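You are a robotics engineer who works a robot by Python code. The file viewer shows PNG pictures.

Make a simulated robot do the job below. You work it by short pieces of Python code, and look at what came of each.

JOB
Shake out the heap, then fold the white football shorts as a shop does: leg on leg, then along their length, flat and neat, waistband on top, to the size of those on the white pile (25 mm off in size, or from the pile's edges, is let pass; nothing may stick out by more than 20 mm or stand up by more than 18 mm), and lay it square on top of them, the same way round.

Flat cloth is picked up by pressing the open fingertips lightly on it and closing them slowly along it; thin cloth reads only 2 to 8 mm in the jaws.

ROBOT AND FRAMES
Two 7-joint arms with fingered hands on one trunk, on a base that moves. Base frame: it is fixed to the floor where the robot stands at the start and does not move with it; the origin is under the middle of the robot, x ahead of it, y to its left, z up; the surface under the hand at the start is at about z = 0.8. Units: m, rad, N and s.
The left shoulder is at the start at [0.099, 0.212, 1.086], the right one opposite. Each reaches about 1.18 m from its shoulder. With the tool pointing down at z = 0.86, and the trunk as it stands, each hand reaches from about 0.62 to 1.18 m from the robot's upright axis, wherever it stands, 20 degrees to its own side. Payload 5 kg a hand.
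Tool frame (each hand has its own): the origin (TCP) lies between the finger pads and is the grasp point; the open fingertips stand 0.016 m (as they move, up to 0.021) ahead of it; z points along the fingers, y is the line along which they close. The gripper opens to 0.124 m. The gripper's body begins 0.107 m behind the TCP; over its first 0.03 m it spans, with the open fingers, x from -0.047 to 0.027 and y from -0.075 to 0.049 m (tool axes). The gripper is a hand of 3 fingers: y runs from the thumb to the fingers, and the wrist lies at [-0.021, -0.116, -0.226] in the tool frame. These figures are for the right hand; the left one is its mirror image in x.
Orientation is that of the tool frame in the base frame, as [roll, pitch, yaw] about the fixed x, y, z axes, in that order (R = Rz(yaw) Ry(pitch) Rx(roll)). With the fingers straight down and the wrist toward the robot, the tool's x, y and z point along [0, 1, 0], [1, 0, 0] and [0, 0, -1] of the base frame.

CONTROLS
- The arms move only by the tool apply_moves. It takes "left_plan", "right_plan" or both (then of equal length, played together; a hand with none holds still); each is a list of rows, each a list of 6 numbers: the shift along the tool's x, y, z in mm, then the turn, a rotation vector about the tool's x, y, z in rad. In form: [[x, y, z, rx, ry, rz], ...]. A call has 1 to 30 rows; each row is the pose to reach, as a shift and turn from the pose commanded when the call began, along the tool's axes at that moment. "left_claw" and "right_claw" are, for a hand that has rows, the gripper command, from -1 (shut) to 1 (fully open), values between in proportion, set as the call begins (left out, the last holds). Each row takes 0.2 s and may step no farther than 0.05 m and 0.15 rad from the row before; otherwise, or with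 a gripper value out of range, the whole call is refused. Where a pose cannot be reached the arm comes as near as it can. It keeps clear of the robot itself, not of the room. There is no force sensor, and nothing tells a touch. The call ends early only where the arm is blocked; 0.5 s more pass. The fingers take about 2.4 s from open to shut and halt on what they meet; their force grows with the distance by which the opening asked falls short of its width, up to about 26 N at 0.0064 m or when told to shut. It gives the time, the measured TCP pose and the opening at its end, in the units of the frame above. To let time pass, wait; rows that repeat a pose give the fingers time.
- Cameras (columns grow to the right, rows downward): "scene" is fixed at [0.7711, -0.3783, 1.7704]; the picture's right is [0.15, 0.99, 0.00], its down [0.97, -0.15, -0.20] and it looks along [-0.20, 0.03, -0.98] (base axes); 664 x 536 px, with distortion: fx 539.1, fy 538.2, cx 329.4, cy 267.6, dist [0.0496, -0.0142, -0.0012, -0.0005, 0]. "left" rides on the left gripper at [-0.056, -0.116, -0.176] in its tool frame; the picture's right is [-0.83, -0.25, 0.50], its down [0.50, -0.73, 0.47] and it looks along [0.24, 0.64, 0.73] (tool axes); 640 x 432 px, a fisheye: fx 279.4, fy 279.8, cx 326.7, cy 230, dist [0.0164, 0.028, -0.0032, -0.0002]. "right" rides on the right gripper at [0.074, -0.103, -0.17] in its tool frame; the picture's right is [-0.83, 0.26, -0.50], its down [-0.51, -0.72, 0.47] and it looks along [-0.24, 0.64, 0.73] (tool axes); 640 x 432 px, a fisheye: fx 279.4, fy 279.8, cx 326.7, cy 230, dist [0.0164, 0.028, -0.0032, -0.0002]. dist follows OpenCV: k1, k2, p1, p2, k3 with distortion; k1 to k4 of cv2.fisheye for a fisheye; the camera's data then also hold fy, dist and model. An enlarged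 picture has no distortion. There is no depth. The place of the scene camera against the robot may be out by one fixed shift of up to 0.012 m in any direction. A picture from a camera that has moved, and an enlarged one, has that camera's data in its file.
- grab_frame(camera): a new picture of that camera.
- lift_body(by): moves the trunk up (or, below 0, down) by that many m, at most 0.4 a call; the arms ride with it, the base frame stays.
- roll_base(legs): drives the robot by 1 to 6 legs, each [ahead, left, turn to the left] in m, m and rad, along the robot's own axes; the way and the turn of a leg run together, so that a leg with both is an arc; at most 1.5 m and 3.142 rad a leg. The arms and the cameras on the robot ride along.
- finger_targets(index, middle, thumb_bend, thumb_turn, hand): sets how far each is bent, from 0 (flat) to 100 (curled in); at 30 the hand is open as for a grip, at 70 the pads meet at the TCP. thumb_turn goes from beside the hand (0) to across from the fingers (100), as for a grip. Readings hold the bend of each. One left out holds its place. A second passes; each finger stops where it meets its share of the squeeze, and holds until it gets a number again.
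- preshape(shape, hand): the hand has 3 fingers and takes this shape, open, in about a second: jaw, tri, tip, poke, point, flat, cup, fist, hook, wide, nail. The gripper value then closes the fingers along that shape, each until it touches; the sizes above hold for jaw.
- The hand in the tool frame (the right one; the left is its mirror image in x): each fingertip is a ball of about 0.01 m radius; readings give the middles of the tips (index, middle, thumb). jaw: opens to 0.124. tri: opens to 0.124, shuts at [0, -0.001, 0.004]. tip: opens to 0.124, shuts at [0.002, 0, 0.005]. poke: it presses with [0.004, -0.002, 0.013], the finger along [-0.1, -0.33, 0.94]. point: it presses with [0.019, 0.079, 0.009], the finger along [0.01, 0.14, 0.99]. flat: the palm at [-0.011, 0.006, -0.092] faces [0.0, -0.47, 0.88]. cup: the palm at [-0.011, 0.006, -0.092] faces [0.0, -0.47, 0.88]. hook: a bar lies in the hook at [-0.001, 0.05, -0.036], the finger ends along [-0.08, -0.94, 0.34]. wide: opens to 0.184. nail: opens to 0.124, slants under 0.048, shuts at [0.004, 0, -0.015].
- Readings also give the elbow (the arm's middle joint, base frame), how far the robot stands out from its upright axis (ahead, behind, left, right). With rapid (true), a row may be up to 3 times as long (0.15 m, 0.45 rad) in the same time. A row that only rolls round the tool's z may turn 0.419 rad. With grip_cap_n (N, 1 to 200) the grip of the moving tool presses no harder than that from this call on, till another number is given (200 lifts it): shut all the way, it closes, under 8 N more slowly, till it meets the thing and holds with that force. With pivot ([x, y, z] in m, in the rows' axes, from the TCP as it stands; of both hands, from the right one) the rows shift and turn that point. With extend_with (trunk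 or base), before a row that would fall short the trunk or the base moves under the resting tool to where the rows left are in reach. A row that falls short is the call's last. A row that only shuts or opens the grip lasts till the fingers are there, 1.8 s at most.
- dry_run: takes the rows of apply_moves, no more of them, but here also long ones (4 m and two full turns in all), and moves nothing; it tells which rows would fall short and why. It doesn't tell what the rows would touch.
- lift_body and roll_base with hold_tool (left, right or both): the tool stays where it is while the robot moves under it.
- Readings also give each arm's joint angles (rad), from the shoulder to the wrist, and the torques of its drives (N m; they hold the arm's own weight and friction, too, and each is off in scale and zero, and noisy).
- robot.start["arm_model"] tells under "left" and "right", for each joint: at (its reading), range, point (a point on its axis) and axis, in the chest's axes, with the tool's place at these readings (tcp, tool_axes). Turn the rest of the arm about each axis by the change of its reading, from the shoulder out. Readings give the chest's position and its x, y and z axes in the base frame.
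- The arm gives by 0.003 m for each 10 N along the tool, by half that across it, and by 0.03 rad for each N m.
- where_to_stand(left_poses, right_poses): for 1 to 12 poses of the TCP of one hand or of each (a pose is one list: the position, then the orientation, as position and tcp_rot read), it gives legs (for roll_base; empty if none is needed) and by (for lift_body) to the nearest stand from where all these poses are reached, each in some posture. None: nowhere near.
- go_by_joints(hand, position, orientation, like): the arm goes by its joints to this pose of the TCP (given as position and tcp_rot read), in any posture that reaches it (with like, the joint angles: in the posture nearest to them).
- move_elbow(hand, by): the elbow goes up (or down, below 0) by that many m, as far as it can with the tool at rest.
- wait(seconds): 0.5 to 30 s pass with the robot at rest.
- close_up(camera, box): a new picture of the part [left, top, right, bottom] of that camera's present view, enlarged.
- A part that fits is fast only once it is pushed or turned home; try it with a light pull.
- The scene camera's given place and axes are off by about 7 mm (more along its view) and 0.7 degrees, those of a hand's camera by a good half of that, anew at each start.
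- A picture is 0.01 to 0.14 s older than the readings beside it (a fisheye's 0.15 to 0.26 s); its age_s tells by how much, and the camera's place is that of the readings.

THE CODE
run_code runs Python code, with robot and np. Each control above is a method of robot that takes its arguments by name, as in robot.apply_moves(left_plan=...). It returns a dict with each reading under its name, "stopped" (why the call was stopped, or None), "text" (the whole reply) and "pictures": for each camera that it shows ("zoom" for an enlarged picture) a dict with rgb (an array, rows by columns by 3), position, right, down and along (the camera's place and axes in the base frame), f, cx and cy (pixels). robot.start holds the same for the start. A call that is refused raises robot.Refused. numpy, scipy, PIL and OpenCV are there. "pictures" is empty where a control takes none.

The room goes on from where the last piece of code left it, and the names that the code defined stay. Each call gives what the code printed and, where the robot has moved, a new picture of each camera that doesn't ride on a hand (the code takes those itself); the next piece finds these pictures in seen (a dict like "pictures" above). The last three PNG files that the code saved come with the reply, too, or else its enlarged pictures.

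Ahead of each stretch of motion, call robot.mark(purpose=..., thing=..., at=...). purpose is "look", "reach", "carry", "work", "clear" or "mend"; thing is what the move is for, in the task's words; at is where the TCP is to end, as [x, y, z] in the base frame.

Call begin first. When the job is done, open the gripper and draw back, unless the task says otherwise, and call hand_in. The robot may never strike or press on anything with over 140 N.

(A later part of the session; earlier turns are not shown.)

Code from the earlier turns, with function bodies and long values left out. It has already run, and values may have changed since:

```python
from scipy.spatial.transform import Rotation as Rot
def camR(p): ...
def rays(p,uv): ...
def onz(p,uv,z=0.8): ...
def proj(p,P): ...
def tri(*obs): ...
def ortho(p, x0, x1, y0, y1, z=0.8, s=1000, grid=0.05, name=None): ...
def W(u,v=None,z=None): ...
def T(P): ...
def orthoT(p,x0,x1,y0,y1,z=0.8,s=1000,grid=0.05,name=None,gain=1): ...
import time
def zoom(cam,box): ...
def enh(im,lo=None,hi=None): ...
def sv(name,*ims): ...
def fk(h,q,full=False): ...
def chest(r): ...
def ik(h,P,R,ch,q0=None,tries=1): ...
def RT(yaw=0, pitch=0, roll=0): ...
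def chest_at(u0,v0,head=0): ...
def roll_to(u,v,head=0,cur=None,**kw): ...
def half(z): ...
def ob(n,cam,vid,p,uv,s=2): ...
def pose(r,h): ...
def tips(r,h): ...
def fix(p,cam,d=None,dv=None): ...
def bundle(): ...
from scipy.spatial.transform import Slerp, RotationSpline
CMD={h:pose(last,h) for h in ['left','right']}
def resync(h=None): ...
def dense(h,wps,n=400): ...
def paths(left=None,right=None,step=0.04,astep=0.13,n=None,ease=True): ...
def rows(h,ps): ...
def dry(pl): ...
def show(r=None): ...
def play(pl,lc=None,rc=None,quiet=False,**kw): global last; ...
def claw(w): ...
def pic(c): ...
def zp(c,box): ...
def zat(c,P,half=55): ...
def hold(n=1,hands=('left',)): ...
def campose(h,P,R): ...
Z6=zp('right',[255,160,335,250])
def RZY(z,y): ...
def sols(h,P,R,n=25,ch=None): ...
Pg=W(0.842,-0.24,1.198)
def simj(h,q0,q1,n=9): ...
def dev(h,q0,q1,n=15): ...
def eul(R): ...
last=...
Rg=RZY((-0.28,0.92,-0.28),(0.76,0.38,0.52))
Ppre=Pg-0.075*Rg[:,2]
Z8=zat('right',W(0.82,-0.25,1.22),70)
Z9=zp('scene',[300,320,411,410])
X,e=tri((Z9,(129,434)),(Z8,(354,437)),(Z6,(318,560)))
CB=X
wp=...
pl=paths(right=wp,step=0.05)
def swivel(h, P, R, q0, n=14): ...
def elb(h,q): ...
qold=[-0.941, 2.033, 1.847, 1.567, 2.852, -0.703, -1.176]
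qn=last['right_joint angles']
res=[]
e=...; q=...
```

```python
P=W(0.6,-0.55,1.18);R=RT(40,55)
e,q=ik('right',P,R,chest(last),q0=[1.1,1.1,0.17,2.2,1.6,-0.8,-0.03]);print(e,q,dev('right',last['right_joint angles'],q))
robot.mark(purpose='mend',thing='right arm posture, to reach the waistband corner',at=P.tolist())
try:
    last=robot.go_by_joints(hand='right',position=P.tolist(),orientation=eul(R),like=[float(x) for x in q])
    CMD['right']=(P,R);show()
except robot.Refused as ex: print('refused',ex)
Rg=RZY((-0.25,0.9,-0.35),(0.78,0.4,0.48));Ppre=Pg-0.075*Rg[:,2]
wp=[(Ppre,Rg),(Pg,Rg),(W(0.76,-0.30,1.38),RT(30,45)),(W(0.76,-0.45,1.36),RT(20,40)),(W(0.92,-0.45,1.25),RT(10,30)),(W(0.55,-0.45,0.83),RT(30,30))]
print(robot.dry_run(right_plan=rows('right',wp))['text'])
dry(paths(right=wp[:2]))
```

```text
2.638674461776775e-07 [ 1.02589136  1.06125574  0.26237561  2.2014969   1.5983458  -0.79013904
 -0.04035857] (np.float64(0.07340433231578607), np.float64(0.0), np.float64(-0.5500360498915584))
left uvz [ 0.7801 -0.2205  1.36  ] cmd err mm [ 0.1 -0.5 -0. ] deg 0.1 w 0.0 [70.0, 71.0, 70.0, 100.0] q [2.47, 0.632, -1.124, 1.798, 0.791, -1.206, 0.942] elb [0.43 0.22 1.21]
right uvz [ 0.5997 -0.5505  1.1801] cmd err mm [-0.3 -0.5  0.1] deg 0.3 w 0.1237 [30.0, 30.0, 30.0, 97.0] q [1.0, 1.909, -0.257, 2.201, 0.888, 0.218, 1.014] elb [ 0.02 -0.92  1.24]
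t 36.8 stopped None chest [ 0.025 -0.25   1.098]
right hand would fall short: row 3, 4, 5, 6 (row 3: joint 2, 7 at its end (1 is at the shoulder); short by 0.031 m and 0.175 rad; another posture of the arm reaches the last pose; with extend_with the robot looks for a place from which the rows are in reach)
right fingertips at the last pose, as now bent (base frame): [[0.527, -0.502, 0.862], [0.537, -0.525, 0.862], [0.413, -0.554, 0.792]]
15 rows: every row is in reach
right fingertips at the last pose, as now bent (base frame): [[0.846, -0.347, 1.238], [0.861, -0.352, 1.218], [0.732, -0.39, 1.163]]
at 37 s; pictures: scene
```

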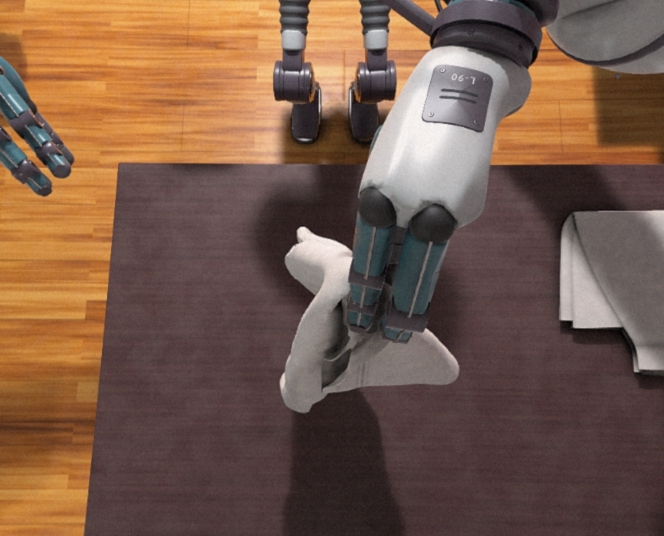

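```python
like=q.copy();qn=np.array(last['right_joint angles']);P,R=CMD['right']
for qq in swivel('right',P,R,qn,14): print(np.round(qq,2),elb('right',qq),round(np.linalg.norm(qq-like),2),round(np.abs(qq-like).max(),2))
print()
for qq in swivel('right',P,R,like,14): print(np.round(qq,2),elb('right',qq),np.round(dev('right',qn,qq),2))
```

```text
[ 2.26  1.62 -1.31  2.2  -0.98  0.24  2.76] [ 0.05 -0.94  1.1 ] 4.46 2.8
[ 2.08  1.63 -1.14  2.2  -0.95  0.23  2.73] [ 0.05 -0.94  1.1 ] 4.32 2.77
[ 1.9   1.63 -0.97  2.2  -0.91  0.22  2.7 ] [ 0.05 -0.94  1.11] 4.18 2.74
[ 1.73  1.64 -0.8   2.2  -0.86  0.21  2.65] [ 0.05 -0.94  1.11] 4.03 2.69
[ 1.57  1.66 -0.65  2.2  -0.78  0.19  2.58] [ 0.04 -0.94  1.12] 3.87 2.62
[ 1.43  1.68 -0.53  2.2  -0.67  0.18  2.48] [ 0.04 -0.94  1.13] 3.69 2.52
[ 1.33  1.7  -0.44  2.2  -0.52  0.16  2.34] [ 0.04 -0.94  1.14] 3.47 2.38
[ 1.25  1.72 -0.39  2.2  -0.36  0.15  2.18] [ 0.04 -0.94  1.15] 3.25 2.22
[ 0.67  2.54 -0.38  2.2   1.59  0.89  0.58] [ 0.06 -0.74  1.47] 2.44 1.68
[ 0.71  2.45 -0.35  2.2   1.55  0.79  0.58] [ 0.05 -0.78  1.45] 2.3 1.58
[ 1.2   1.74 -0.35  2.2  -0.18  0.14  2.02] [ 0.03 -0.93  1.16] 3.02 2.06
[ 1.16  1.77 -0.32  2.2  -0.01  0.14  1.85] [ 0.03 -0.93  1.17] 2.8 1.89
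[ 0.78  2.3  -0.31  2.2   1.46  0.63  0.6 ] [ 0.03 -0.82  1.4 ] 2.09 1.42
[ 1.13  1.79 -0.3   2.2   0.17  0.14  1.68] [ 0.03 -0.93  1.18] 2.59 1.72
[ 1.1   1.81 -0.29  2.2   0.35  0.15  1.51] [ 0.03 -0.93  1.19] 2.39 1.55
[ 0.85  2.17 -0.28  2.2   1.36  0.48  0.64] [ 0.02 -0.86  1.35] 1.92 1.27
[ 1.07  1.84 -0.27  2.2   0.53  0.16  1.34] [ 0.02 -0.93  1.21] 2.2 1.38
[ 1.04  1.87 -0.26  2.2   0.71  0.18  1.17] [ 0.02 -0.92  1.22] 2.03 1.21
[ 0.91  2.05 -0.26  2.2   1.22  0.35  0.73] [ 0.02 -0.89  1.3 ] 1.82 1.14
[ 0.96  1.97 -0.25  2.2   1.06  0.27  0.86] [ 0.02 -0.91  1.26] 1.82 1.06

[ 0.94  1.21  0.25  2.2   1.68 -0.63 -0.06] [ 0.12 -0.91  0.94] [ 0.04  0.   -0.55]
[ 0.82  1.33  0.29  2.2   1.77 -0.5  -0.09] [ 0.1  -0.93  0.99] [ 0.04  0.   -0.55]
[ 1.1   0.91  0.29  2.2   1.53 -0.96 -0.04] [ 0.2  -0.85  0.85] [ 0.05  0.   -0.55]
[ 1.18  0.76  0.33  2.2   1.46 -1.13 -0.06] [ 0.25 -0.8   0.81] [ 0.06  0.   -0.55]
[ 0.68  1.41  0.38  2.2   1.86 -0.4  -0.15] [ 0.08 -0.94  1.03] [ 0.03  0.   -0.54]
[ 1.25  0.61  0.38  2.2   1.4  -1.29 -0.08] [ 0.29 -0.75  0.79] [ 0.07  0.   -0.55]
[ 1.32  0.47  0.44  2.2   1.33 -1.46 -0.12] [ 0.33 -0.69  0.78] [ 0.08  0.   -0.55]
[ 1.4   0.33  0.5   2.2   1.26 -1.62 -0.16] [ 0.37 -0.63  0.78] [ 0.1   0.   -0.55]
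[ 0.51  1.46  0.51  2.2   1.93 -0.35 -0.19] [ 0.07 -0.94  1.05] [ 0.04  0.   -0.53]
[ 1.48  0.2   0.57  2.2   1.19 -1.78 -0.22] [ 0.41 -0.57  0.8 ] [ 0.11  0.   -0.55]
[ 1.56  0.07  0.65  2.2   1.1  -1.92 -0.29] [ 0.44 -0.52  0.83] [ 0.14  0.   -0.55]
[ 0.33  1.49  0.67  2.2   1.97 -0.32 -0.23] [ 0.06 -0.94  1.06] [ 0.04  0.   -0.53]
[ 1.6   0.03  0.68  2.2   1.06 -1.98 -0.32] [ 0.45 -0.5   0.84] [ 0.15  0.   -0.55]
[ 0.15  1.5   0.84  2.2   2.01 -0.3  -0.26] [ 0.06 -0.94  1.07] [ 0.05  0.   -0.52]
[-0.03  1.51  1.01  2.2   2.04 -0.28 -0.29] [ 0.06 -0.94  1.07] [ 0.05  0.   -0.51]
[-0.21  1.52  1.18  2.2   2.07 -0.27 -0.31] [ 0.06 -0.94  1.08] [ 0.06  0.   -0.5 ]
[-0.39  1.52  1.35  2.2   2.09 -0.26 -0.33] [ 0.06 -0.94  1.08] [ 0.07  0.   -0.49]
[-0.56  1.52  1.52  2.2   2.11 -0.26 -0.35] [ 0.05 -0.94  1.09] [ 0.07  0.   -0.49]
[-0.74  1.52  1.7   2.2   2.14 -0.25 -0.37] [ 0.05 -0.94  1.09] [ 0.08  0.   -0.48]
[-0.92  1.52  1.87  2.2   2.16 -0.24 -0.39] [ 0.05 -0.94  1.1 ] [ 0.08  0.   -0.47]
[-1.1   1.51  2.04  2.2   2.2  -0.23 -0.42] [ 0.05 -0.94  1.1 ] [ 0.09  0.   -0.47]
at 37 s; pictures: none, as the robot has not moved
```

```python
def fkw(h,q): c=chest(last);P,R=fk(h,q);U,_,Vt=np.linalg.svd(c[1]@R);return c[0]+c[1]@P,U@Vt
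later=[(Ppre,Rg),(Pg,Rg),(W(0.76,-0.30,1.38),RT(30,45)),(W(0.76,-0.45,1.36),RT(20,40)),(W(0.92,-0.45,1.25),RT(10,30)),(W(0.58,-0.45,0.83),RT(30,30))]
def short(t): 
    t=t.split('\n')[0];return t[:130]
for P,o in [((0.65,-0.53,1.10),(35,35)),((0.70,-0.52,1.05),(35,35)),((0.65,-0.5,1.05),(35,50)),((0.68,-0.5,1.15),(20,25)),((0.68,-0.5,1.18),(30,20)),((0.75,-0.5,1.12),(10,40)),((0.75,-0.45,1.1),(40,30)),((0.62,-0.5,1.05),(40,30)),((0.7,-0.5,1.2),(0,50)),((0.75,-0.45,1.2),(30,10))]:
    print(P,o,short(robot.dry_run(right_plan=rows('right',[(W(P),RT(*o))]+later))['text']))
for qv in [[1.2,1.4,-0.3,2.15,0.95,-0.3,0.9],[1.0,1.4,-0.26,2.2,0.89,-0.3,1.0],[1.4,1.3,-0.4,2.0,1.2,-0.5,0.7],[1.0,1.5,-0.26,2.2,0.89,0.2,1.0]]:
    P,R=fkw('right',qv);print(np.round(T(P),2),np.round(T(R[:,2]),2),short(robot.dry_run(right_plan=rows('right',[(P,R)]+later))['text']))
```

```text
(0.65, -0.53, 1.1) (35, 35) right hand would fall short: row 4, 5, 6, 7 (row 4: joint 2, 7 at its end (1 is at the shoulder); short by 0.031 m and 0.175 rad; 
(0.7, -0.52, 1.05) (35, 35) right hand would fall short: row 4, 5, 6, 7 (row 4: joint 2, 7 at its end (1 is at the shoulder); short by 0.031 m and 0.175 rad; 
(0.65, -0.5, 1.05) (35, 50) right hand would fall short: row 4, 5, 6, 7 (row 4: joint 2, 7 at its end (1 is at the shoulder); short by 0.031 m and 0.175 rad; 
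(0.68, -0.5, 1.15) (20, 25) every row is in reach
(0.68, -0.5, 1.18) (30, 20) right hand would fall short: row 4, 5, 6, 7 (row 4: joint 2, 7 at its end (1 is at the shoulder); short by 0.031 m and 0.175 rad; 
(0.75, -0.5, 1.12) (10, 40) right hand would fall short: row 4, 5, 6, 7 (row 4: joint 2, 7 at its end (1 is at the shoulder); short by 0.031 m and 0.175 rad; 
(0.75, -0.45, 1.1) (40, 30) right hand would fall short: row 4, 5, 6, 7 (row 4: joint 2, 7 at its end (1 is at the shoulder); short by 0.031 m and 0.175 rad; 
(0.62, -0.5, 1.05) (40, 30) right hand would fall short: row 4, 5, 6, 7 (row 4: joint 2, 7 at its end (1 is at the shoulder); short by 0.031 m and 0.175 rad; 
(0.7, -0.5, 1.2) (0, 50) right hand would fall short: row 4, 5, 6, 7 (row 4: joint 2, 7 at its end (1 is at the shoulder); short by 0.031 m and 0.175 rad; 
(0.75, -0.45, 1.2) (30, 10) right hand would fall short: row 4, 5, 6, 7 (row 4: joint 2, 7 at its end (1 is at the shoulder); short by 0.031 m and 0.175 rad; 
[ 0.68 -0.56  1.14] [ 0.66  0.53 -0.52] right hand would fall short: row 4, 5, 6, 7 (row 4: joint 2, 7 at its end (1 is at the shoulder); short by 0.031 m and 0.175 rad; 
[ 0.67 -0.53  1.05] [ 0.55  0.57 -0.6 ] every row is in reach
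[ 0.73 -0.6   1.15] [ 0.62  0.52 -0.59] right hand would fall short: row 4, 5, 6, 7 (row 4: joint 2, 7 at its end (1 is at the shoulder); short by 0.031 m and 0.175 rad; 
[ 0.61 -0.5   1.15] [ 0.54  0.77 -0.33] right hand would fall short: row 4, 5, 6, 7 (row 4: joint 2, 7 at its end (1 is at the shoulder); short by 0.031 m and 0.175 rad;
at 38 s; pictures: scene
```

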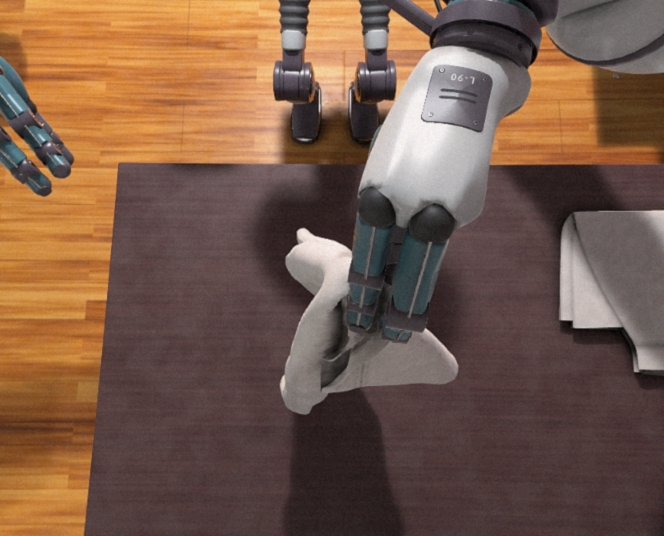

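```python
c1=(W(0.68,-0.5,1.15),RT(20,25));c2=fkw('right',[1.0,1.4,-0.26,2.2,0.89,-0.3,1.0])
for c in [c1,c2,(W(0.68,-0.5,1.13),RT(20,25)),(W(0.68,-0.52,1.08),RT(25,35))]:
    a=paths(right=[c])['right']
    b=paths(right=[c,(Ppre,Rg)])['right']
    print(len(a),short(robot.dry_run(right_plan=rows('right',a+later))['text']),'|',len(b),short(robot.dry_run(right_plan=rows('right',b+later[1:]))['text']))
```

```text
6 every row is in reach | 18 every row is in reach
5 every row is in reach | 18 every row is in reach
6 every row is in reach | 18 every row is in reach
4 right hand would fall short: row 7, 8, 9, 10 (row 7: joint 2, 7 at its end (1 is at the shoulder); short by 0.031 m and 0.175 rad; | 15 right hand would fall short: row 17, 18, 19, 20 (row 17: joint 2, 7 at its end (1 is at the shoulder); short by 0.031 m and 0.175
at 38 s; pictures: scene
```

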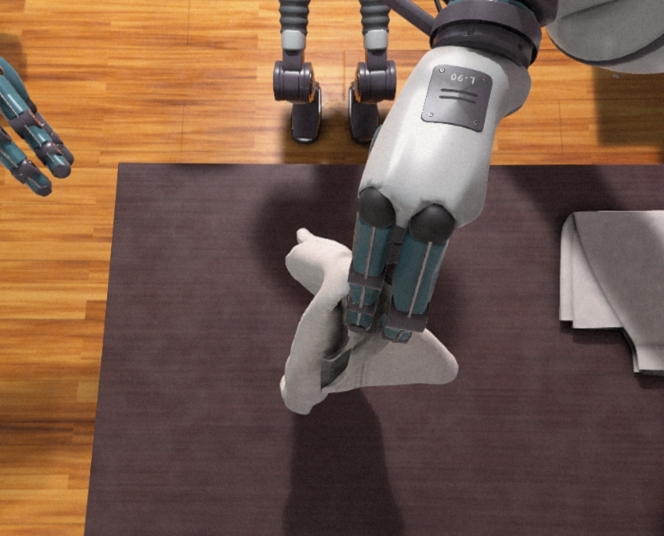

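```python
pl=paths(right=[c1,(Ppre+W(0.005,-0.015,0),Rg)])
t=robot.dry_run(right_plan=rows('right',pl['right']+later[1:]))['text'];print(short(t))
if t.startswith('every'):
    robot.mark(purpose='reach',thing='waistband corner of the shorts',at=pl['right'][-1][0].tolist())
    play(pl,rc=claw(0.07))
    R6=pic('right');Z8=zat('right',CB+[0,0,0.02],70);Z9=zp('scene',[270,300,400,430])
    sv('a.png',enh(Z8['rgb']),enh(Z9['rgb']));sv('b.png',R6['rgb'])
```

```text
every row is in reach
left uvz [ 0.7802 -0.2195  1.3599] cmd err mm [ 0.2  0.5 -0.1] deg 0.0 w 0.0 [70.0, 71.0, 70.0, 100.0] q [2.466, 0.634, -1.126, 1.799, 0.789, -1.204, 0.942] elb [0.43 0.22 1.21]
right uvz [ 0.8652 -0.3227  1.2245] cmd err mm [-0.6 -0.   0.2] deg 0.3 w 0.0704 [47.0, 47.0, 47.0, 100.0] q [-0.918, 2.498, 1.885, 1.086, 2.772, -0.909, -0.26] elb [ 0.44 -0.72  1.11]
t 42.5 stopped None chest [ 0.024 -0.249  1.098]
at 43 s; pictures: scene, a.png, b.png
```

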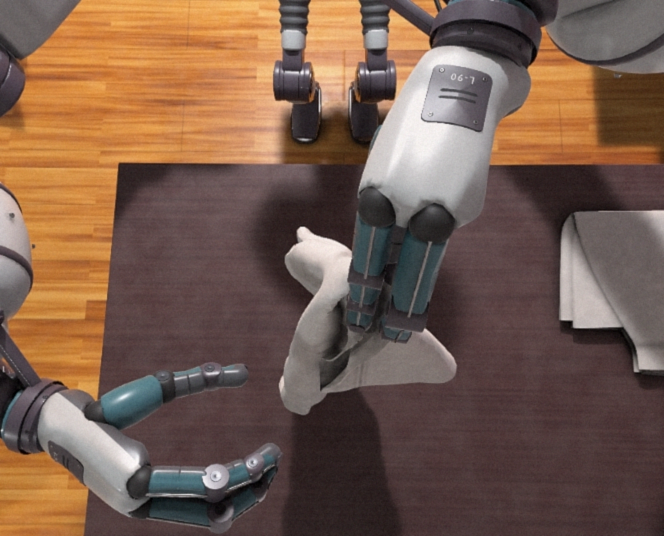

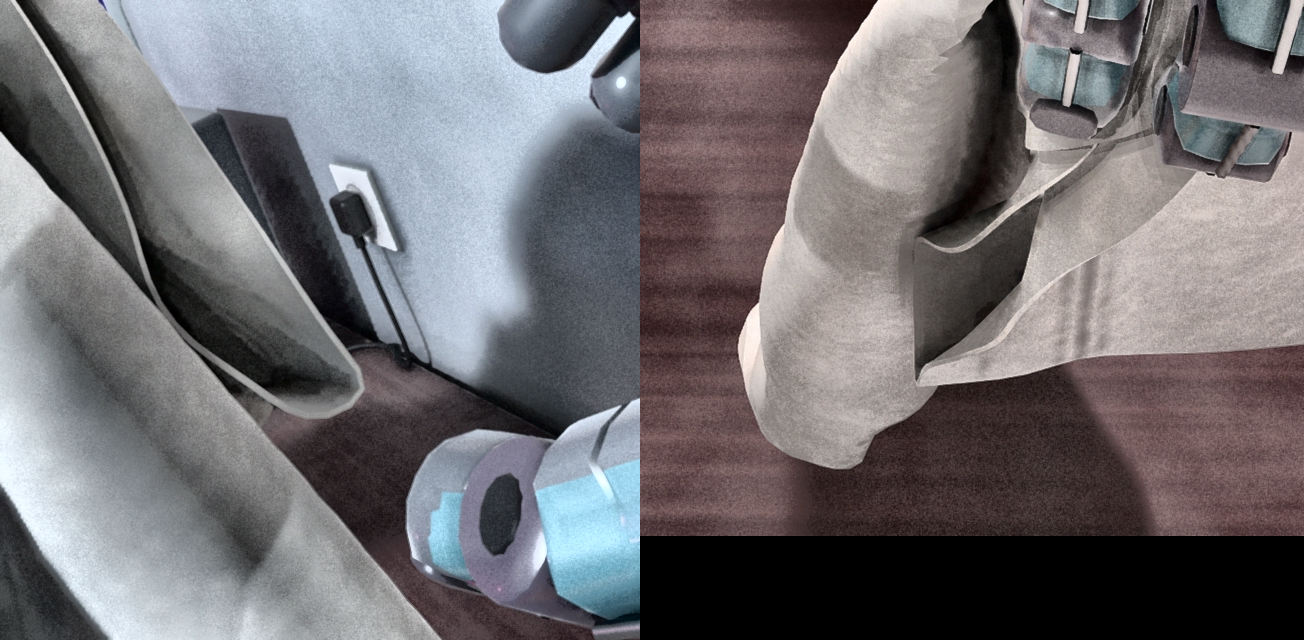

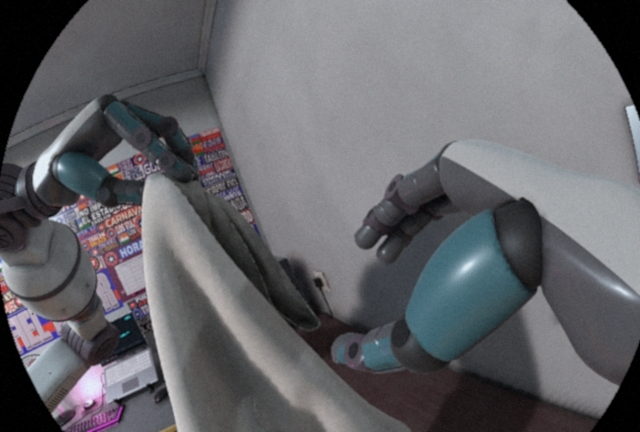

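```python
X,e=tri((Z8,(340,412)),(Z9,(280,385)));print('corner',np.round(T(X),4),np.round(e,4));CB=X
X,e=tri((Z8,(150,292)),(Z9,(277,239)));print('inner bend',np.round(T(X),4),np.round(e,4))
X,e=tri((Z8,(200,345)),(Z9,(276,280)));print('inner bend2',np.round(T(X),4),np.round(e,4))
for uv in [(300,300),(250,215),(200,150)]:
    d=rays(Z8,[uv])[0];o=Z8['position'];print([np.round(T(o+d*(vv-T(o)[1])/T(d)[1]),3) for vv in (-0.26,-0.25)])
print(np.round(T(tips(last,'right')),3),last['right_fingertips'])
ft=np.array(last['right_fingertips'])
for Pq in [Pg,W(0.838,-0.238,1.196)]:
    tp=Pq+ft@Rg.T;print(np.round(T(tp),3),proj(Z8,tp).round(),proj(Z9,tp).round())
print(np.round(T(Rg.T),2))
```

```text
corner [ 0.8403 -0.259   1.1761] [0.0041 0.0041]
inner bend [ 0.8093 -0.26    1.2229] [0.0007 0.0007]
inner bend2 [ 0.8163 -0.2601  1.2072] [0.0028 0.0028]
[array([ 0.837, -0.26 ,  1.204]), array([ 0.84 , -0.25 ,  1.201])]
[array([ 0.835, -0.26 ,  1.227]), array([ 0.837, -0.25 ,  1.224])]
[array([ 0.83 , -0.26 ,  1.245]), array([ 0.833, -0.25 ,  1.243])]
[[ 0.894 -0.299  1.251]
 [ 0.908 -0.302  1.233]
 [ 0.828 -0.338  1.201]] [[0.0084, 0.0447, 0.0047], [-0.0146, 0.0453, 0.005], [0.0006, -0.0465, 0.0038]]
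[[ 0.871 -0.216  1.225]
 [ 0.884 -0.219  1.206]
 [ 0.804 -0.255  1.175]] [[313. 139.]
 [385. 178.]
 [215. 494.]] [[469. 515.]
 [452. 569.]
 [301. 222.]]
[[ 0.867 -0.214  1.223]
 [ 0.88  -0.217  1.204]
 [ 0.8   -0.253  1.173]] [[301. 152.]
 [372. 191.]
 [199. 509.]] [[477. 496.]
 [460. 550.]
 [309. 207.]]
[[-0.57  0.15  0.8 ]
 [ 0.78  0.4   0.48]
 [-0.25  0.9  -0.35]]
at 43 s; pictures: none, as the robot has not moved
```

```python
wp=[(W(0.866,-0.288,1.197),Rg),(W(0.862,-0.248,1.188),Rg),(W(0.845,-0.237,1.202),Rg)]
pl=paths(right=wp,step=0.02);dry(pl)
robot.mark(purpose='reach',thing='waistband corner of the shorts',at=wp[-1][0].tolist())
play(pl)
Z8=zat('right',CB+[0,0,0.02],70);Z9=zp('scene',[270,300,400,430])
sv('a.png',enh(Z8['rgb']),enh(Z9['rgb']))
```

```text
8 rows: every row is in reach
right fingertips at the last pose, as now bent (base frame): [[0.829, -0.351, 1.228], [0.841, -0.357, 1.21], [0.757, -0.379, 1.179]]
left uvz [ 0.7803 -0.2198  1.3598] cmd err mm [ 0.3  0.2 -0.2] deg 0.0 w 0.0 [70.0, 71.0, 70.0, 100.0] q [2.466, 0.634, -1.126, 1.799, 0.791, -1.204, 0.942] elb [0.43 0.22 1.21]
right uvz [ 0.845  -0.2371  1.2018] cmd err mm [ 0.  -0.1 -0.2] deg 0.1 w 0.0704 [47.0, 47.0, 47.0, 100.0] q [-0.942, 2.529, 1.855, 1.234, 2.745, -0.724, -0.241] elb [ 0.45 -0.71  1.1 ]
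t 46.5 stopped None chest [ 0.024 -0.249  1.098]
at 47 s; pictures: scene, a.png
```

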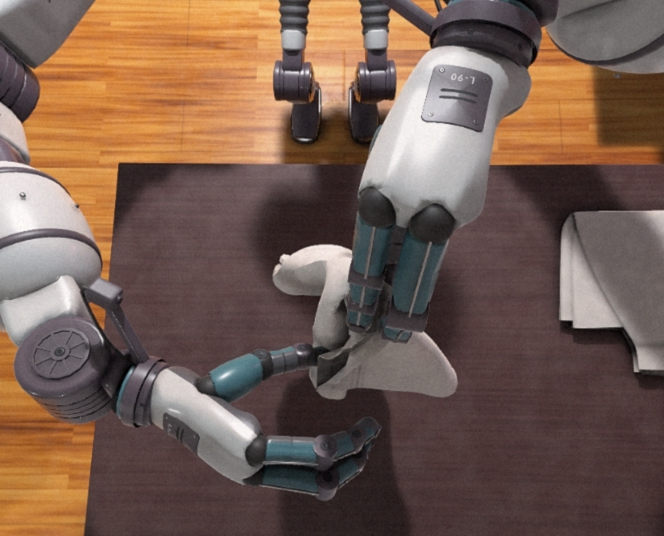

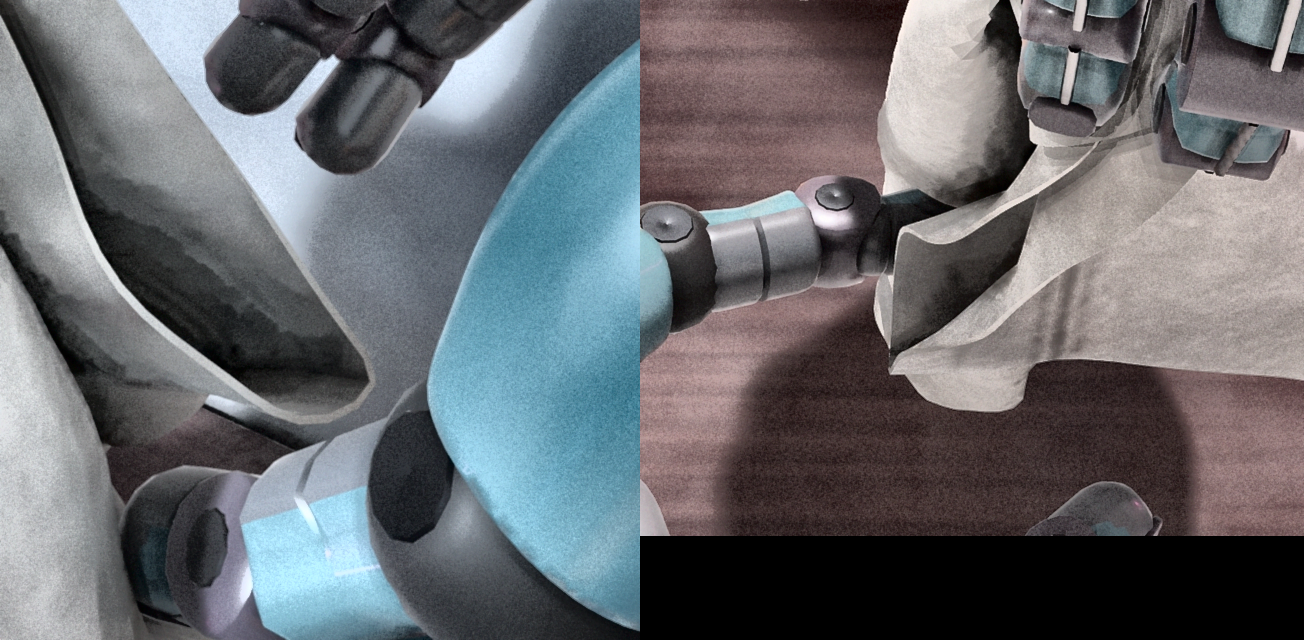

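```python
P=W(0.835,-0.241,1.207)
robot.mark(purpose='reach',thing='waistband corner of the shorts',at=P.tolist())
pl=paths(right=[(P,Rg)],n=3);pl['right']+= [pl['right'][-1]]*6
play(pl,rc=-1)
Z8=zat('right',P,70);Z9=zp('scene',[270,300,400,430])
sv('a.png',enh(Z8['rgb']),enh(Z9['rgb']));print(last['right_fingertips'])
```

```text
left uvz [ 0.7801 -0.22    1.3599] cmd err mm [ 0.1  0.  -0.1] deg 0.0 w 0.0 [70.0, 71.0, 70.0, 100.0] q [2.466, 0.634, -1.126, 1.799, 0.789, -1.204, 0.942] elb [0.43 0.22 1.21]
right uvz [ 0.8351 -0.2412  1.2063] cmd err mm [ 0.1 -0.2 -0.7] deg 0.2 w 0.0053 [68.0, 68.0, 67.0, 100.0] q [-0.937, 2.506, 1.854, 1.271, 2.745, -0.712, -0.227] elb [ 0.45 -0.72  1.1 ]
t 49.5 stopped None chest [ 0.024 -0.249  1.098]
[[0.0082, 0.0109, 0.0064], [-0.0152, 0.0131, 0.005], [0.0002, -0.0155, 0.0041]]
at 50 s; pictures: scene, a.png
```

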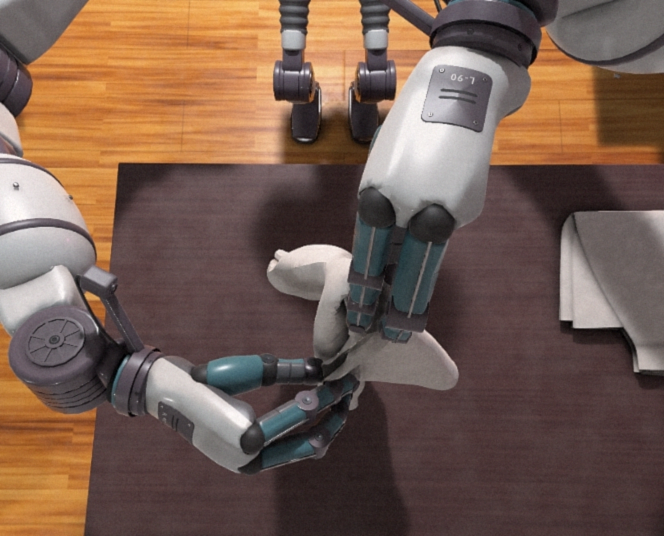

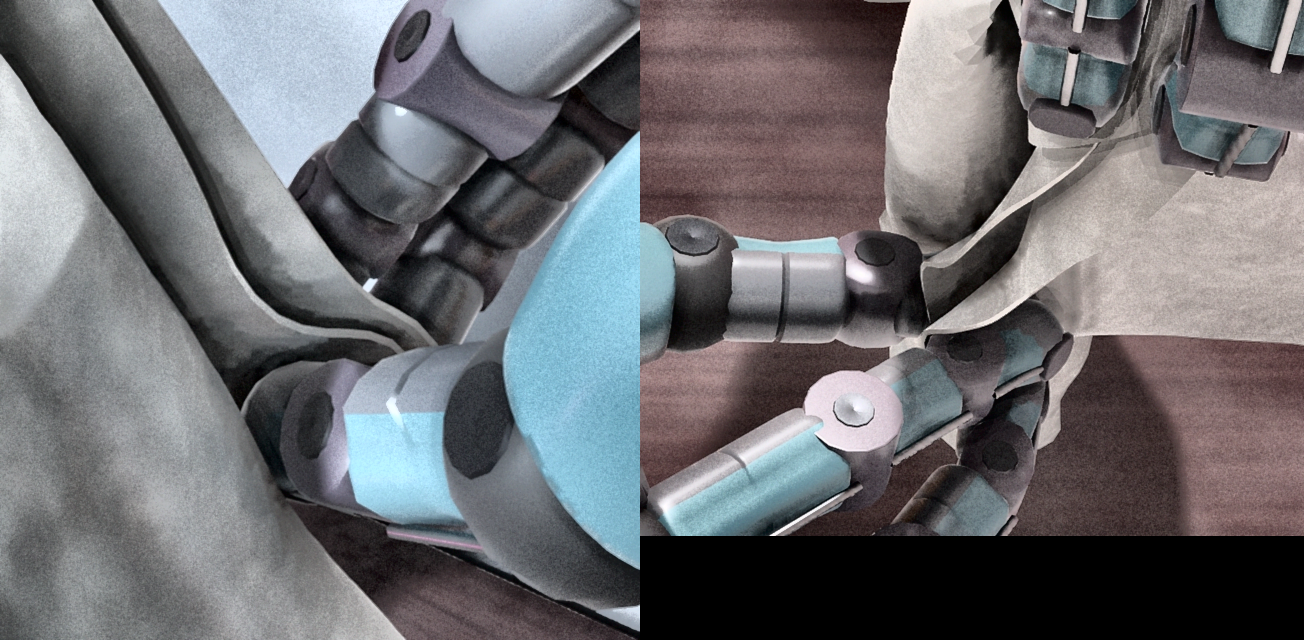

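```python
wp=[(W(0.83,-0.31,1.27),Slerp([0,1],Rot.from_matrix([Rg,RT(35,45)]))(0.4).as_matrix()),(W(0.78,-0.36,1.40),RT(35,45))]
pl=paths(right=wp,step=0.035)
print([round(float(np.linalg.norm(p-CMD['left'][0])),3) for p,_ in pl['right']])
t=robot.dry_run(right_plan=rows('right',pl['right']+later[3:]))['text'];print(short(t))
if t.startswith('every'):
    robot.mark(purpose='work',thing='white football shorts (open out by the waistband)',at=wp[-1][0].tolist())
    play(pl)
    sv('a.png',pic('left')['rgb'],pic('right')['rgb'])
```

```text
[0.158, 0.152, 0.146, 0.14, 0.134, 0.13, 0.128, 0.13, 0.134, 0.14, 0.146]
every row is in reach
left uvz [ 0.779  -0.2212  1.3609] cmd err mm [-1.  -1.2  0.9] deg 0.4 w 0.0 [70.0, 71.0, 70.0, 100.0] q [2.466, 0.632, -1.124, 1.799, 0.791, -1.203, 0.944] elb [0.43 0.22 1.21]
right uvz [ 0.7804 -0.3594  1.399 ] cmd err mm [ 0.4  0.6 -1. ] deg 0.2 w 0.0 [67.0, 71.0, 70.0, 100.0] q [-0.051, 2.316, 1.175, 1.642, 1.758, -0.424, 0.401] elb [ 0.27 -0.79  1.35]
t 56.9 stopped None chest [ 0.024 -0.249  1.098]
at 57 s; pictures: scene, a.png
```

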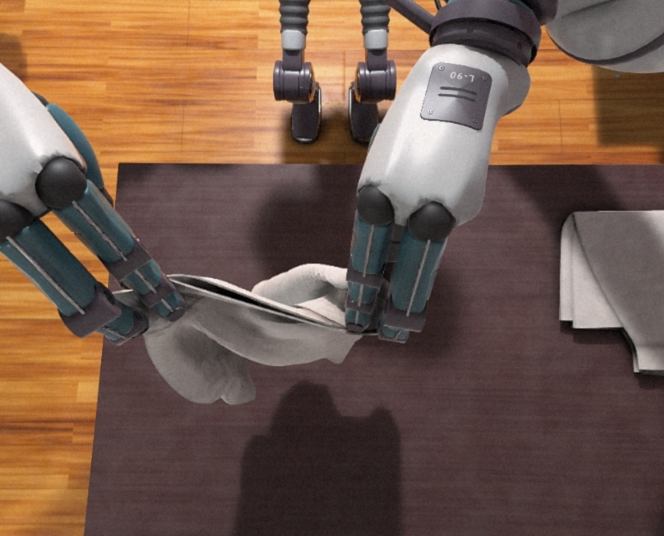

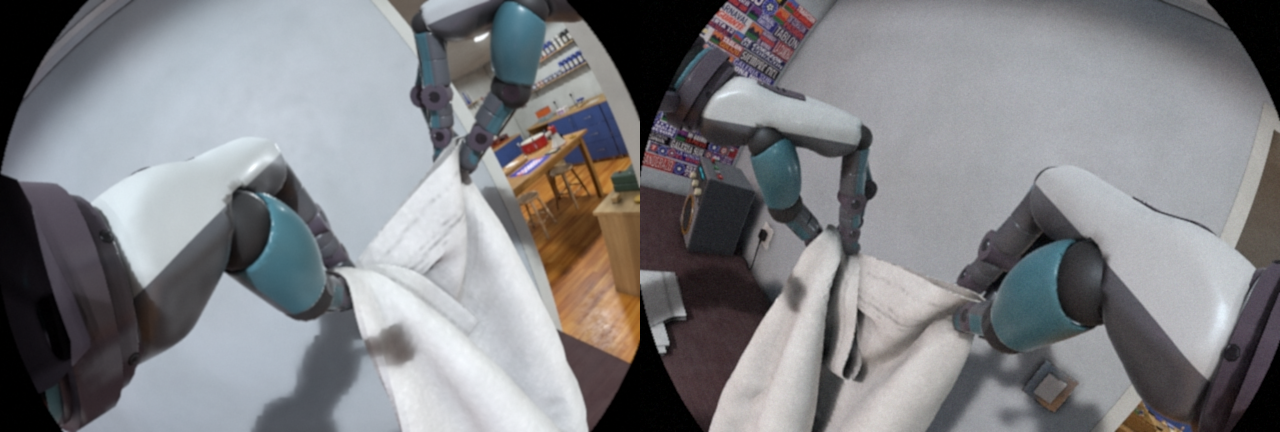

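```python
Za=zp('right',[140,210,360,430]);Zb=zp('left',[400,100,520,220]);Zc=zp('scene',[90,250,240,370]);Zd=zp('scene',[230,250,400,390])
sv('a.png',enh(Za['rgb']),enh(Zb['rgb']));sv('b.png',enh(Zc['rgb']),enh(Zd['rgb']));print(last['right_fingertips'])
```

```text
[[0.0103, 0.0064, 0.0058], [-0.0153, 0.0041, 0.0044], [0.0013, -0.0114, 0.0049]]
at 62 s; pictures: a.png, b.png
```

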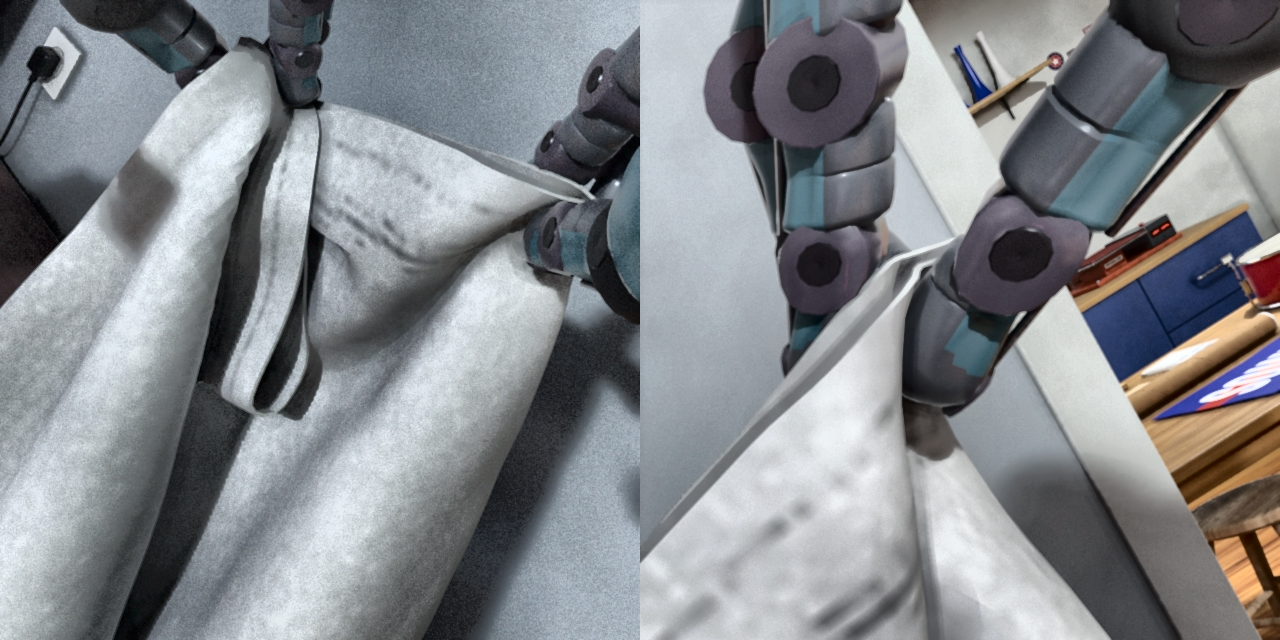

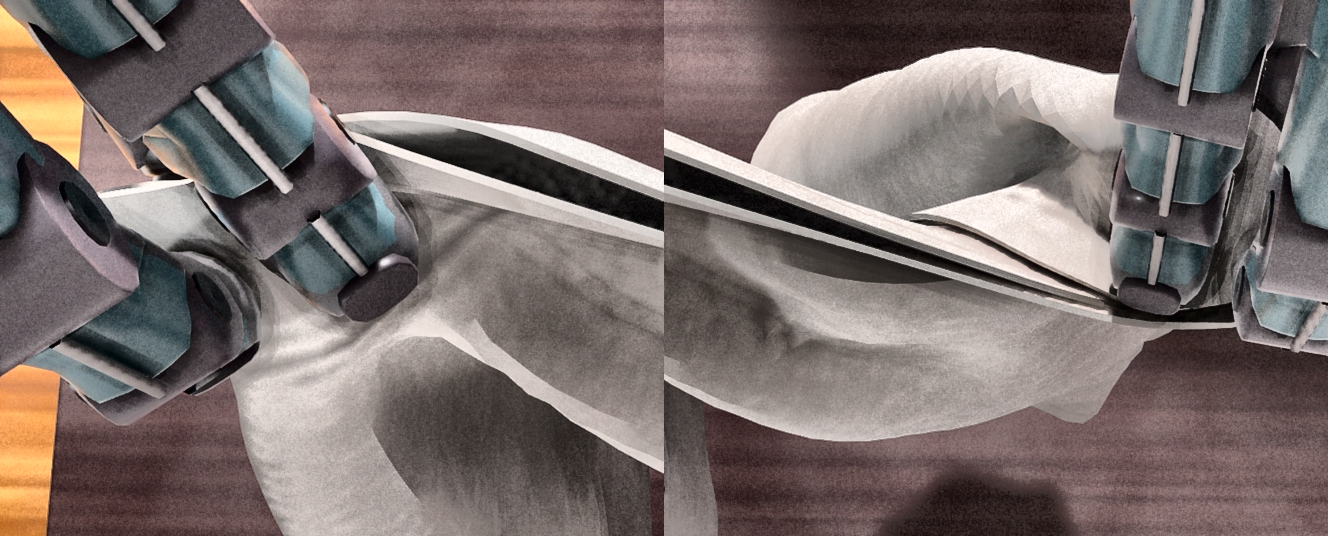

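```python
P0,R0_=CMD['left']
wp=[(P0-0.05*R0_[:,2]+W(0,0.02,0),R0_),(W(0.72,-0.10,1.28),RT(-35,50)),(W(0.74,-0.10,1.12),RT(-55,50))]
pl=paths(left=wp);pl['left']=[CMD['left']]*3+pl['left'];dry(pl)
robot.mark(purpose='reach',thing='other waistband corner of the shorts',at=wp[-1][0].tolist())
play(pl,lc=claw(0.07))
time.sleep(2.5)
L7=pic('left');R7=pic('right');sv('a.png',L7['rgb'],R7['rgb'])
```

```text
17 rows: every row is in reach
left fingertips at the last pose, as now bent (base frame): [[0.711, -0.226, 1.12], [0.732, -0.216, 1.12], [0.713, -0.211, 1.104]]
left uvz [ 0.7405 -0.0997  1.1201] cmd err mm [0.5 0.3 0.1] deg 0.3 w 0.0698 [47.0, 47.0, 48.0, 100.0] q [1.845, 1.063, -0.918, 1.878, 1.995, -0.469, -0.461] elb [0.29 0.37 1.02]
right uvz [ 0.7805 -0.3601  1.3994] cmd err mm [ 0.5 -0.1 -0.6] deg 0.0 w 0.0 [67.0, 71.0, 70.0, 100.0] q [-0.052, 2.313, 1.178, 1.642, 1.761, -0.424, 0.396] elb [ 0.27 -0.79  1.35]
t 68.8 stopped None chest [ 0.024 -0.249  1.099]
at 71 s; pictures: scene, a.png
```

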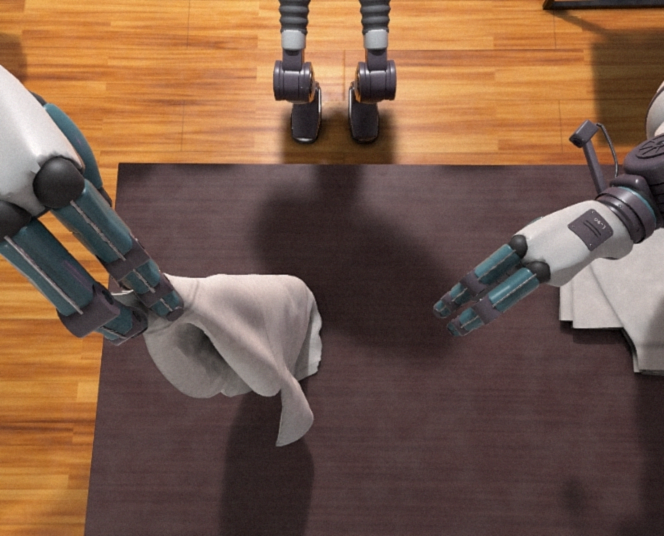

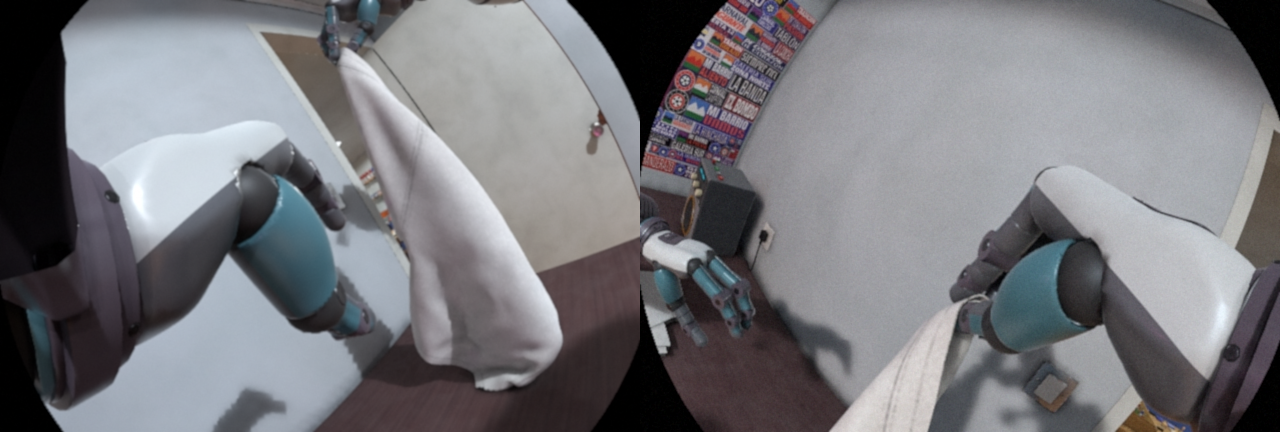

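```python
Za=zp('left',[300,40,600,400]);Zb=zp('scene',[150,260,370,460]);Zc=zp('left',[340,120,480,290]);Zd=zp('scene',[235,360,346,450])
sv('a.png',enh(Za['rgb']),enh(Zb['rgb']));sv('b.png',enh(Zc['rgb']),enh(Zd['rgb']))
```

```text
at 71 s; pictures: a.png, b.png
```

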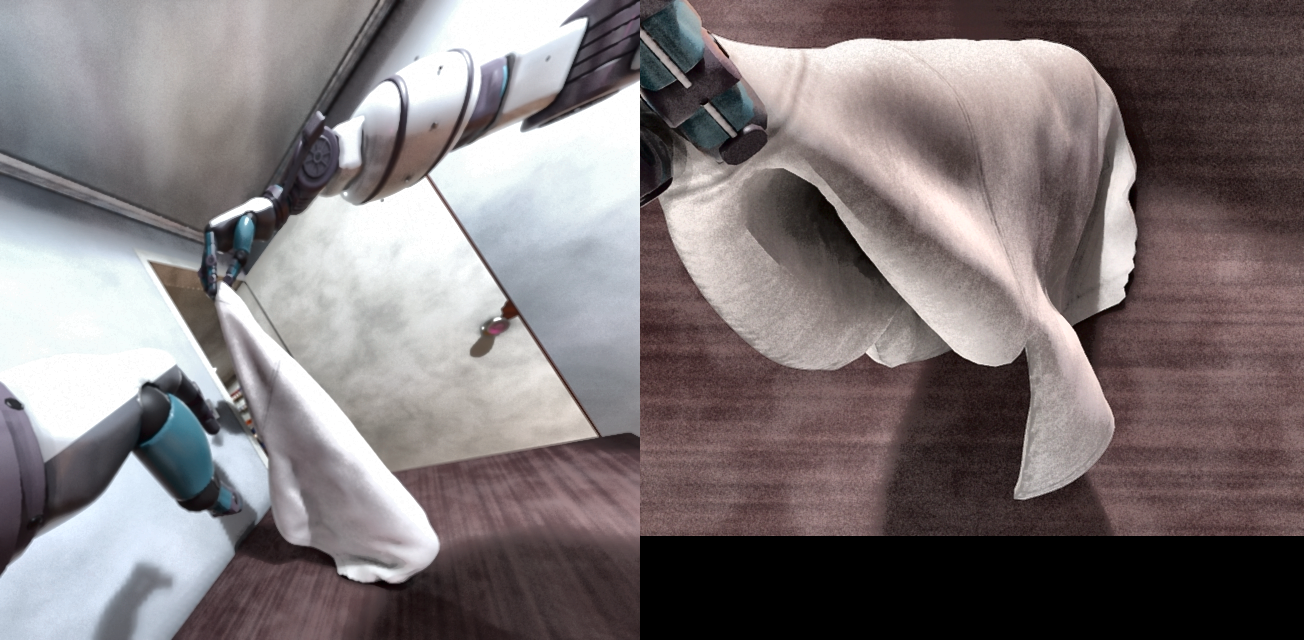

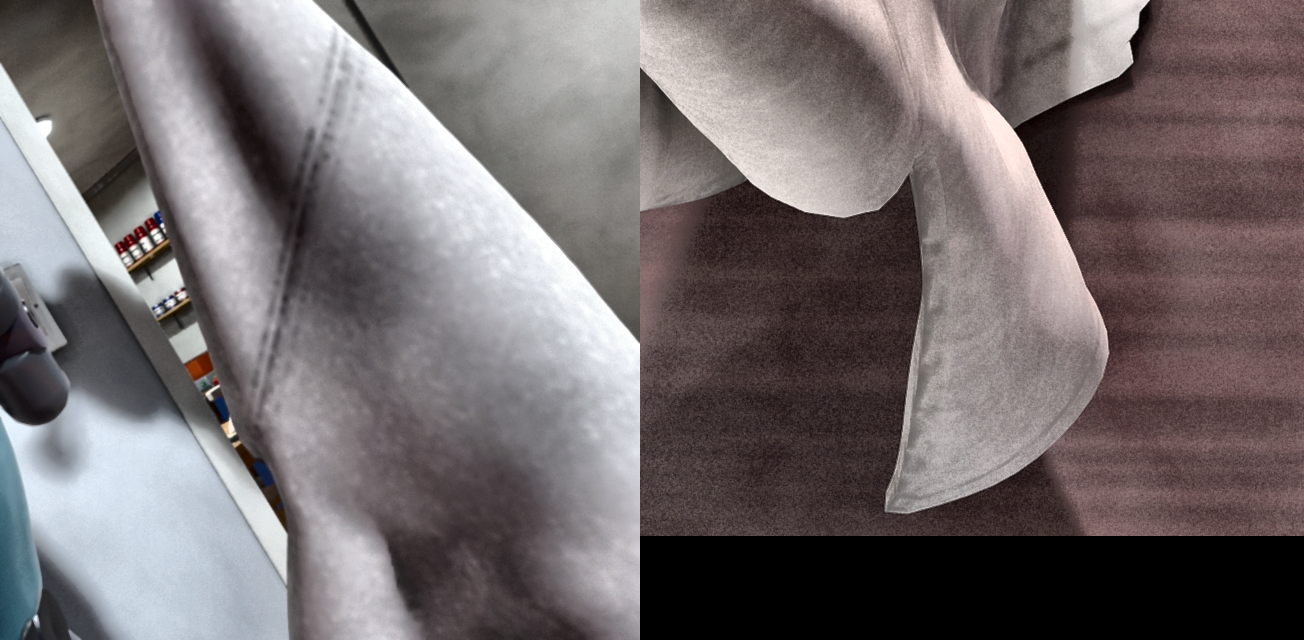

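```python
for P,o in [((0.80,-0.35,1.46),(-20,45)),((0.80,-0.45,1.46),(-20,45)),((0.80,-0.45,1.46),(-40,45)),((0.80,-0.40,1.46),(-20,60)),((0.75,-0.45,1.46),(-30,60)),((0.75,-0.42,1.46),(-10,50)),((0.78,-0.5,1.46),(-25,70))]:
    print(P,o,short(robot.dry_run(right_plan=rows('right',paths(right=[(W(P),RT(*o))])['right']))['text']))
for P,o in [((0.63,-0.15,1.1),(-28,50)),((0.60,-0.25,1.1),(-30,50)),((0.58,-0.3,1.1),(-20,50)),((0.58,-0.4,1.1),(-10,50))]:
    print(P,o,short(robot.dry_run(left_plan=rows('left',paths(left=[(W(P),RT(*o))])['left']))['text']))
for a_,b_ in [((Zb,(377,497)),(L7,(428,362))),((Zb,(420,50)),(L7,(560,345))),((Zb,(385,335)),(L7,(408,235)))]:
    X,e=tri(a_,b_);print(np.round(T(X),3),np.round(e,3))
```

```text
(0.8, -0.35, 1.46) (-20, 45) right hand would fall short: row 8, 9 (row 8: joint 2 at its end (1 is at the shoulder); short by 0.007 m and 0.105 rad; another p
(0.8, -0.45, 1.46) (-20, 45) every row is in reach
(0.8, -0.45, 1.46) (-40, 45) right hand would fall short: row 11, 12, 13 (row 11: joint 2 at its end (1 is at the shoulder); short by 0.005 m and 0.07 rad; ano
(0.8, -0.4, 1.46) (-20, 60) every row is in reach
(0.75, -0.45, 1.46) (-30, 60) every row is in reach
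(0.75, -0.42, 1.46) (-10, 50) every row is in reach
(0.78, -0.5, 1.46) (-25, 70) every row is in reach
(0.63, -0.15, 1.1) (-28, 50) every row is in reach
(0.6, -0.25, 1.1) (-30, 50) every row is in reach
(0.58, -0.3, 1.1) (-20, 50) every row is in reach
(0.58, -0.4, 1.1) (-10, 50) every row is in reach
[ 0.943 -0.339  0.811] [0.003 0.003]
[ 0.667 -0.318  0.833] [0.002 0.002]
[ 0.832 -0.316  1.083] [0.007 0.007]
at 71 s; pictures: scene
```

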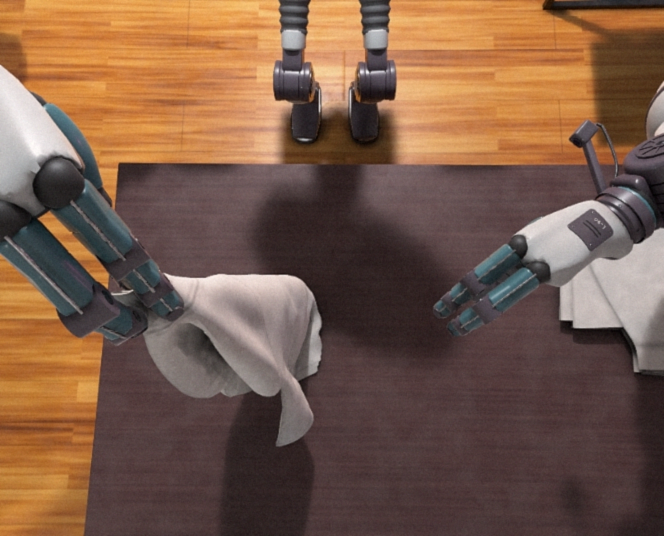

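```python
pl=paths(right=[(W(0.79,-0.39,1.47),RT(15,52)),(W(0.80,-0.43,1.48),RT(-25,60))],left=[(W(0.68,-0.14,1.11),RT(-45,50)),(W(0.61,-0.22,1.10),RT(-30,50))],astep=0.1)
t=robot.dry_run(**{h+'_plan':rows(h,pl[h]) for h in pl})['text'];print(short(t))
if t.startswith('every'):
    robot.mark(purpose='reach',thing='other waistband corner of the shorts',at=pl['left'][-1][0].tolist())
    play(pl);time.sleep(3)
    L8=pic('left');Za=zp('left',[310,110,500,380]);Zb=zp('scene',[60,220,320,450])
    sv('a.png',L8['rgb'],pic('right')['rgb']);sv('b.png',enh(Za['rgb']),enh(Zb['rgb']))
```

```text
every row is in reach
left uvz [ 0.6101 -0.2195  1.1002] cmd err mm [0.1 0.5 0.2] deg 0.2 w 0.0698 [47.0, 47.0, 48.0, 100.0] q [1.791, 0.908, -0.902, 2.463, 0.424, -1.047, 1.066] elb [0.34 0.32 0.98]
right uvz [ 0.7998 -0.4303  1.4799] cmd err mm [-0.2 -0.3 -0.1] deg 0.2 w 0.0 [67.0, 71.0, 70.0, 100.0] q [-0.019, 2.562, 1.211, 1.672, 0.651, -1.426, 1.461] elb [ 0.3  -0.69  1.41]
t 73.8 stopped None chest [ 0.024 -0.25   1.098]
at 77 s; pictures: scene, a.png, b.png
```

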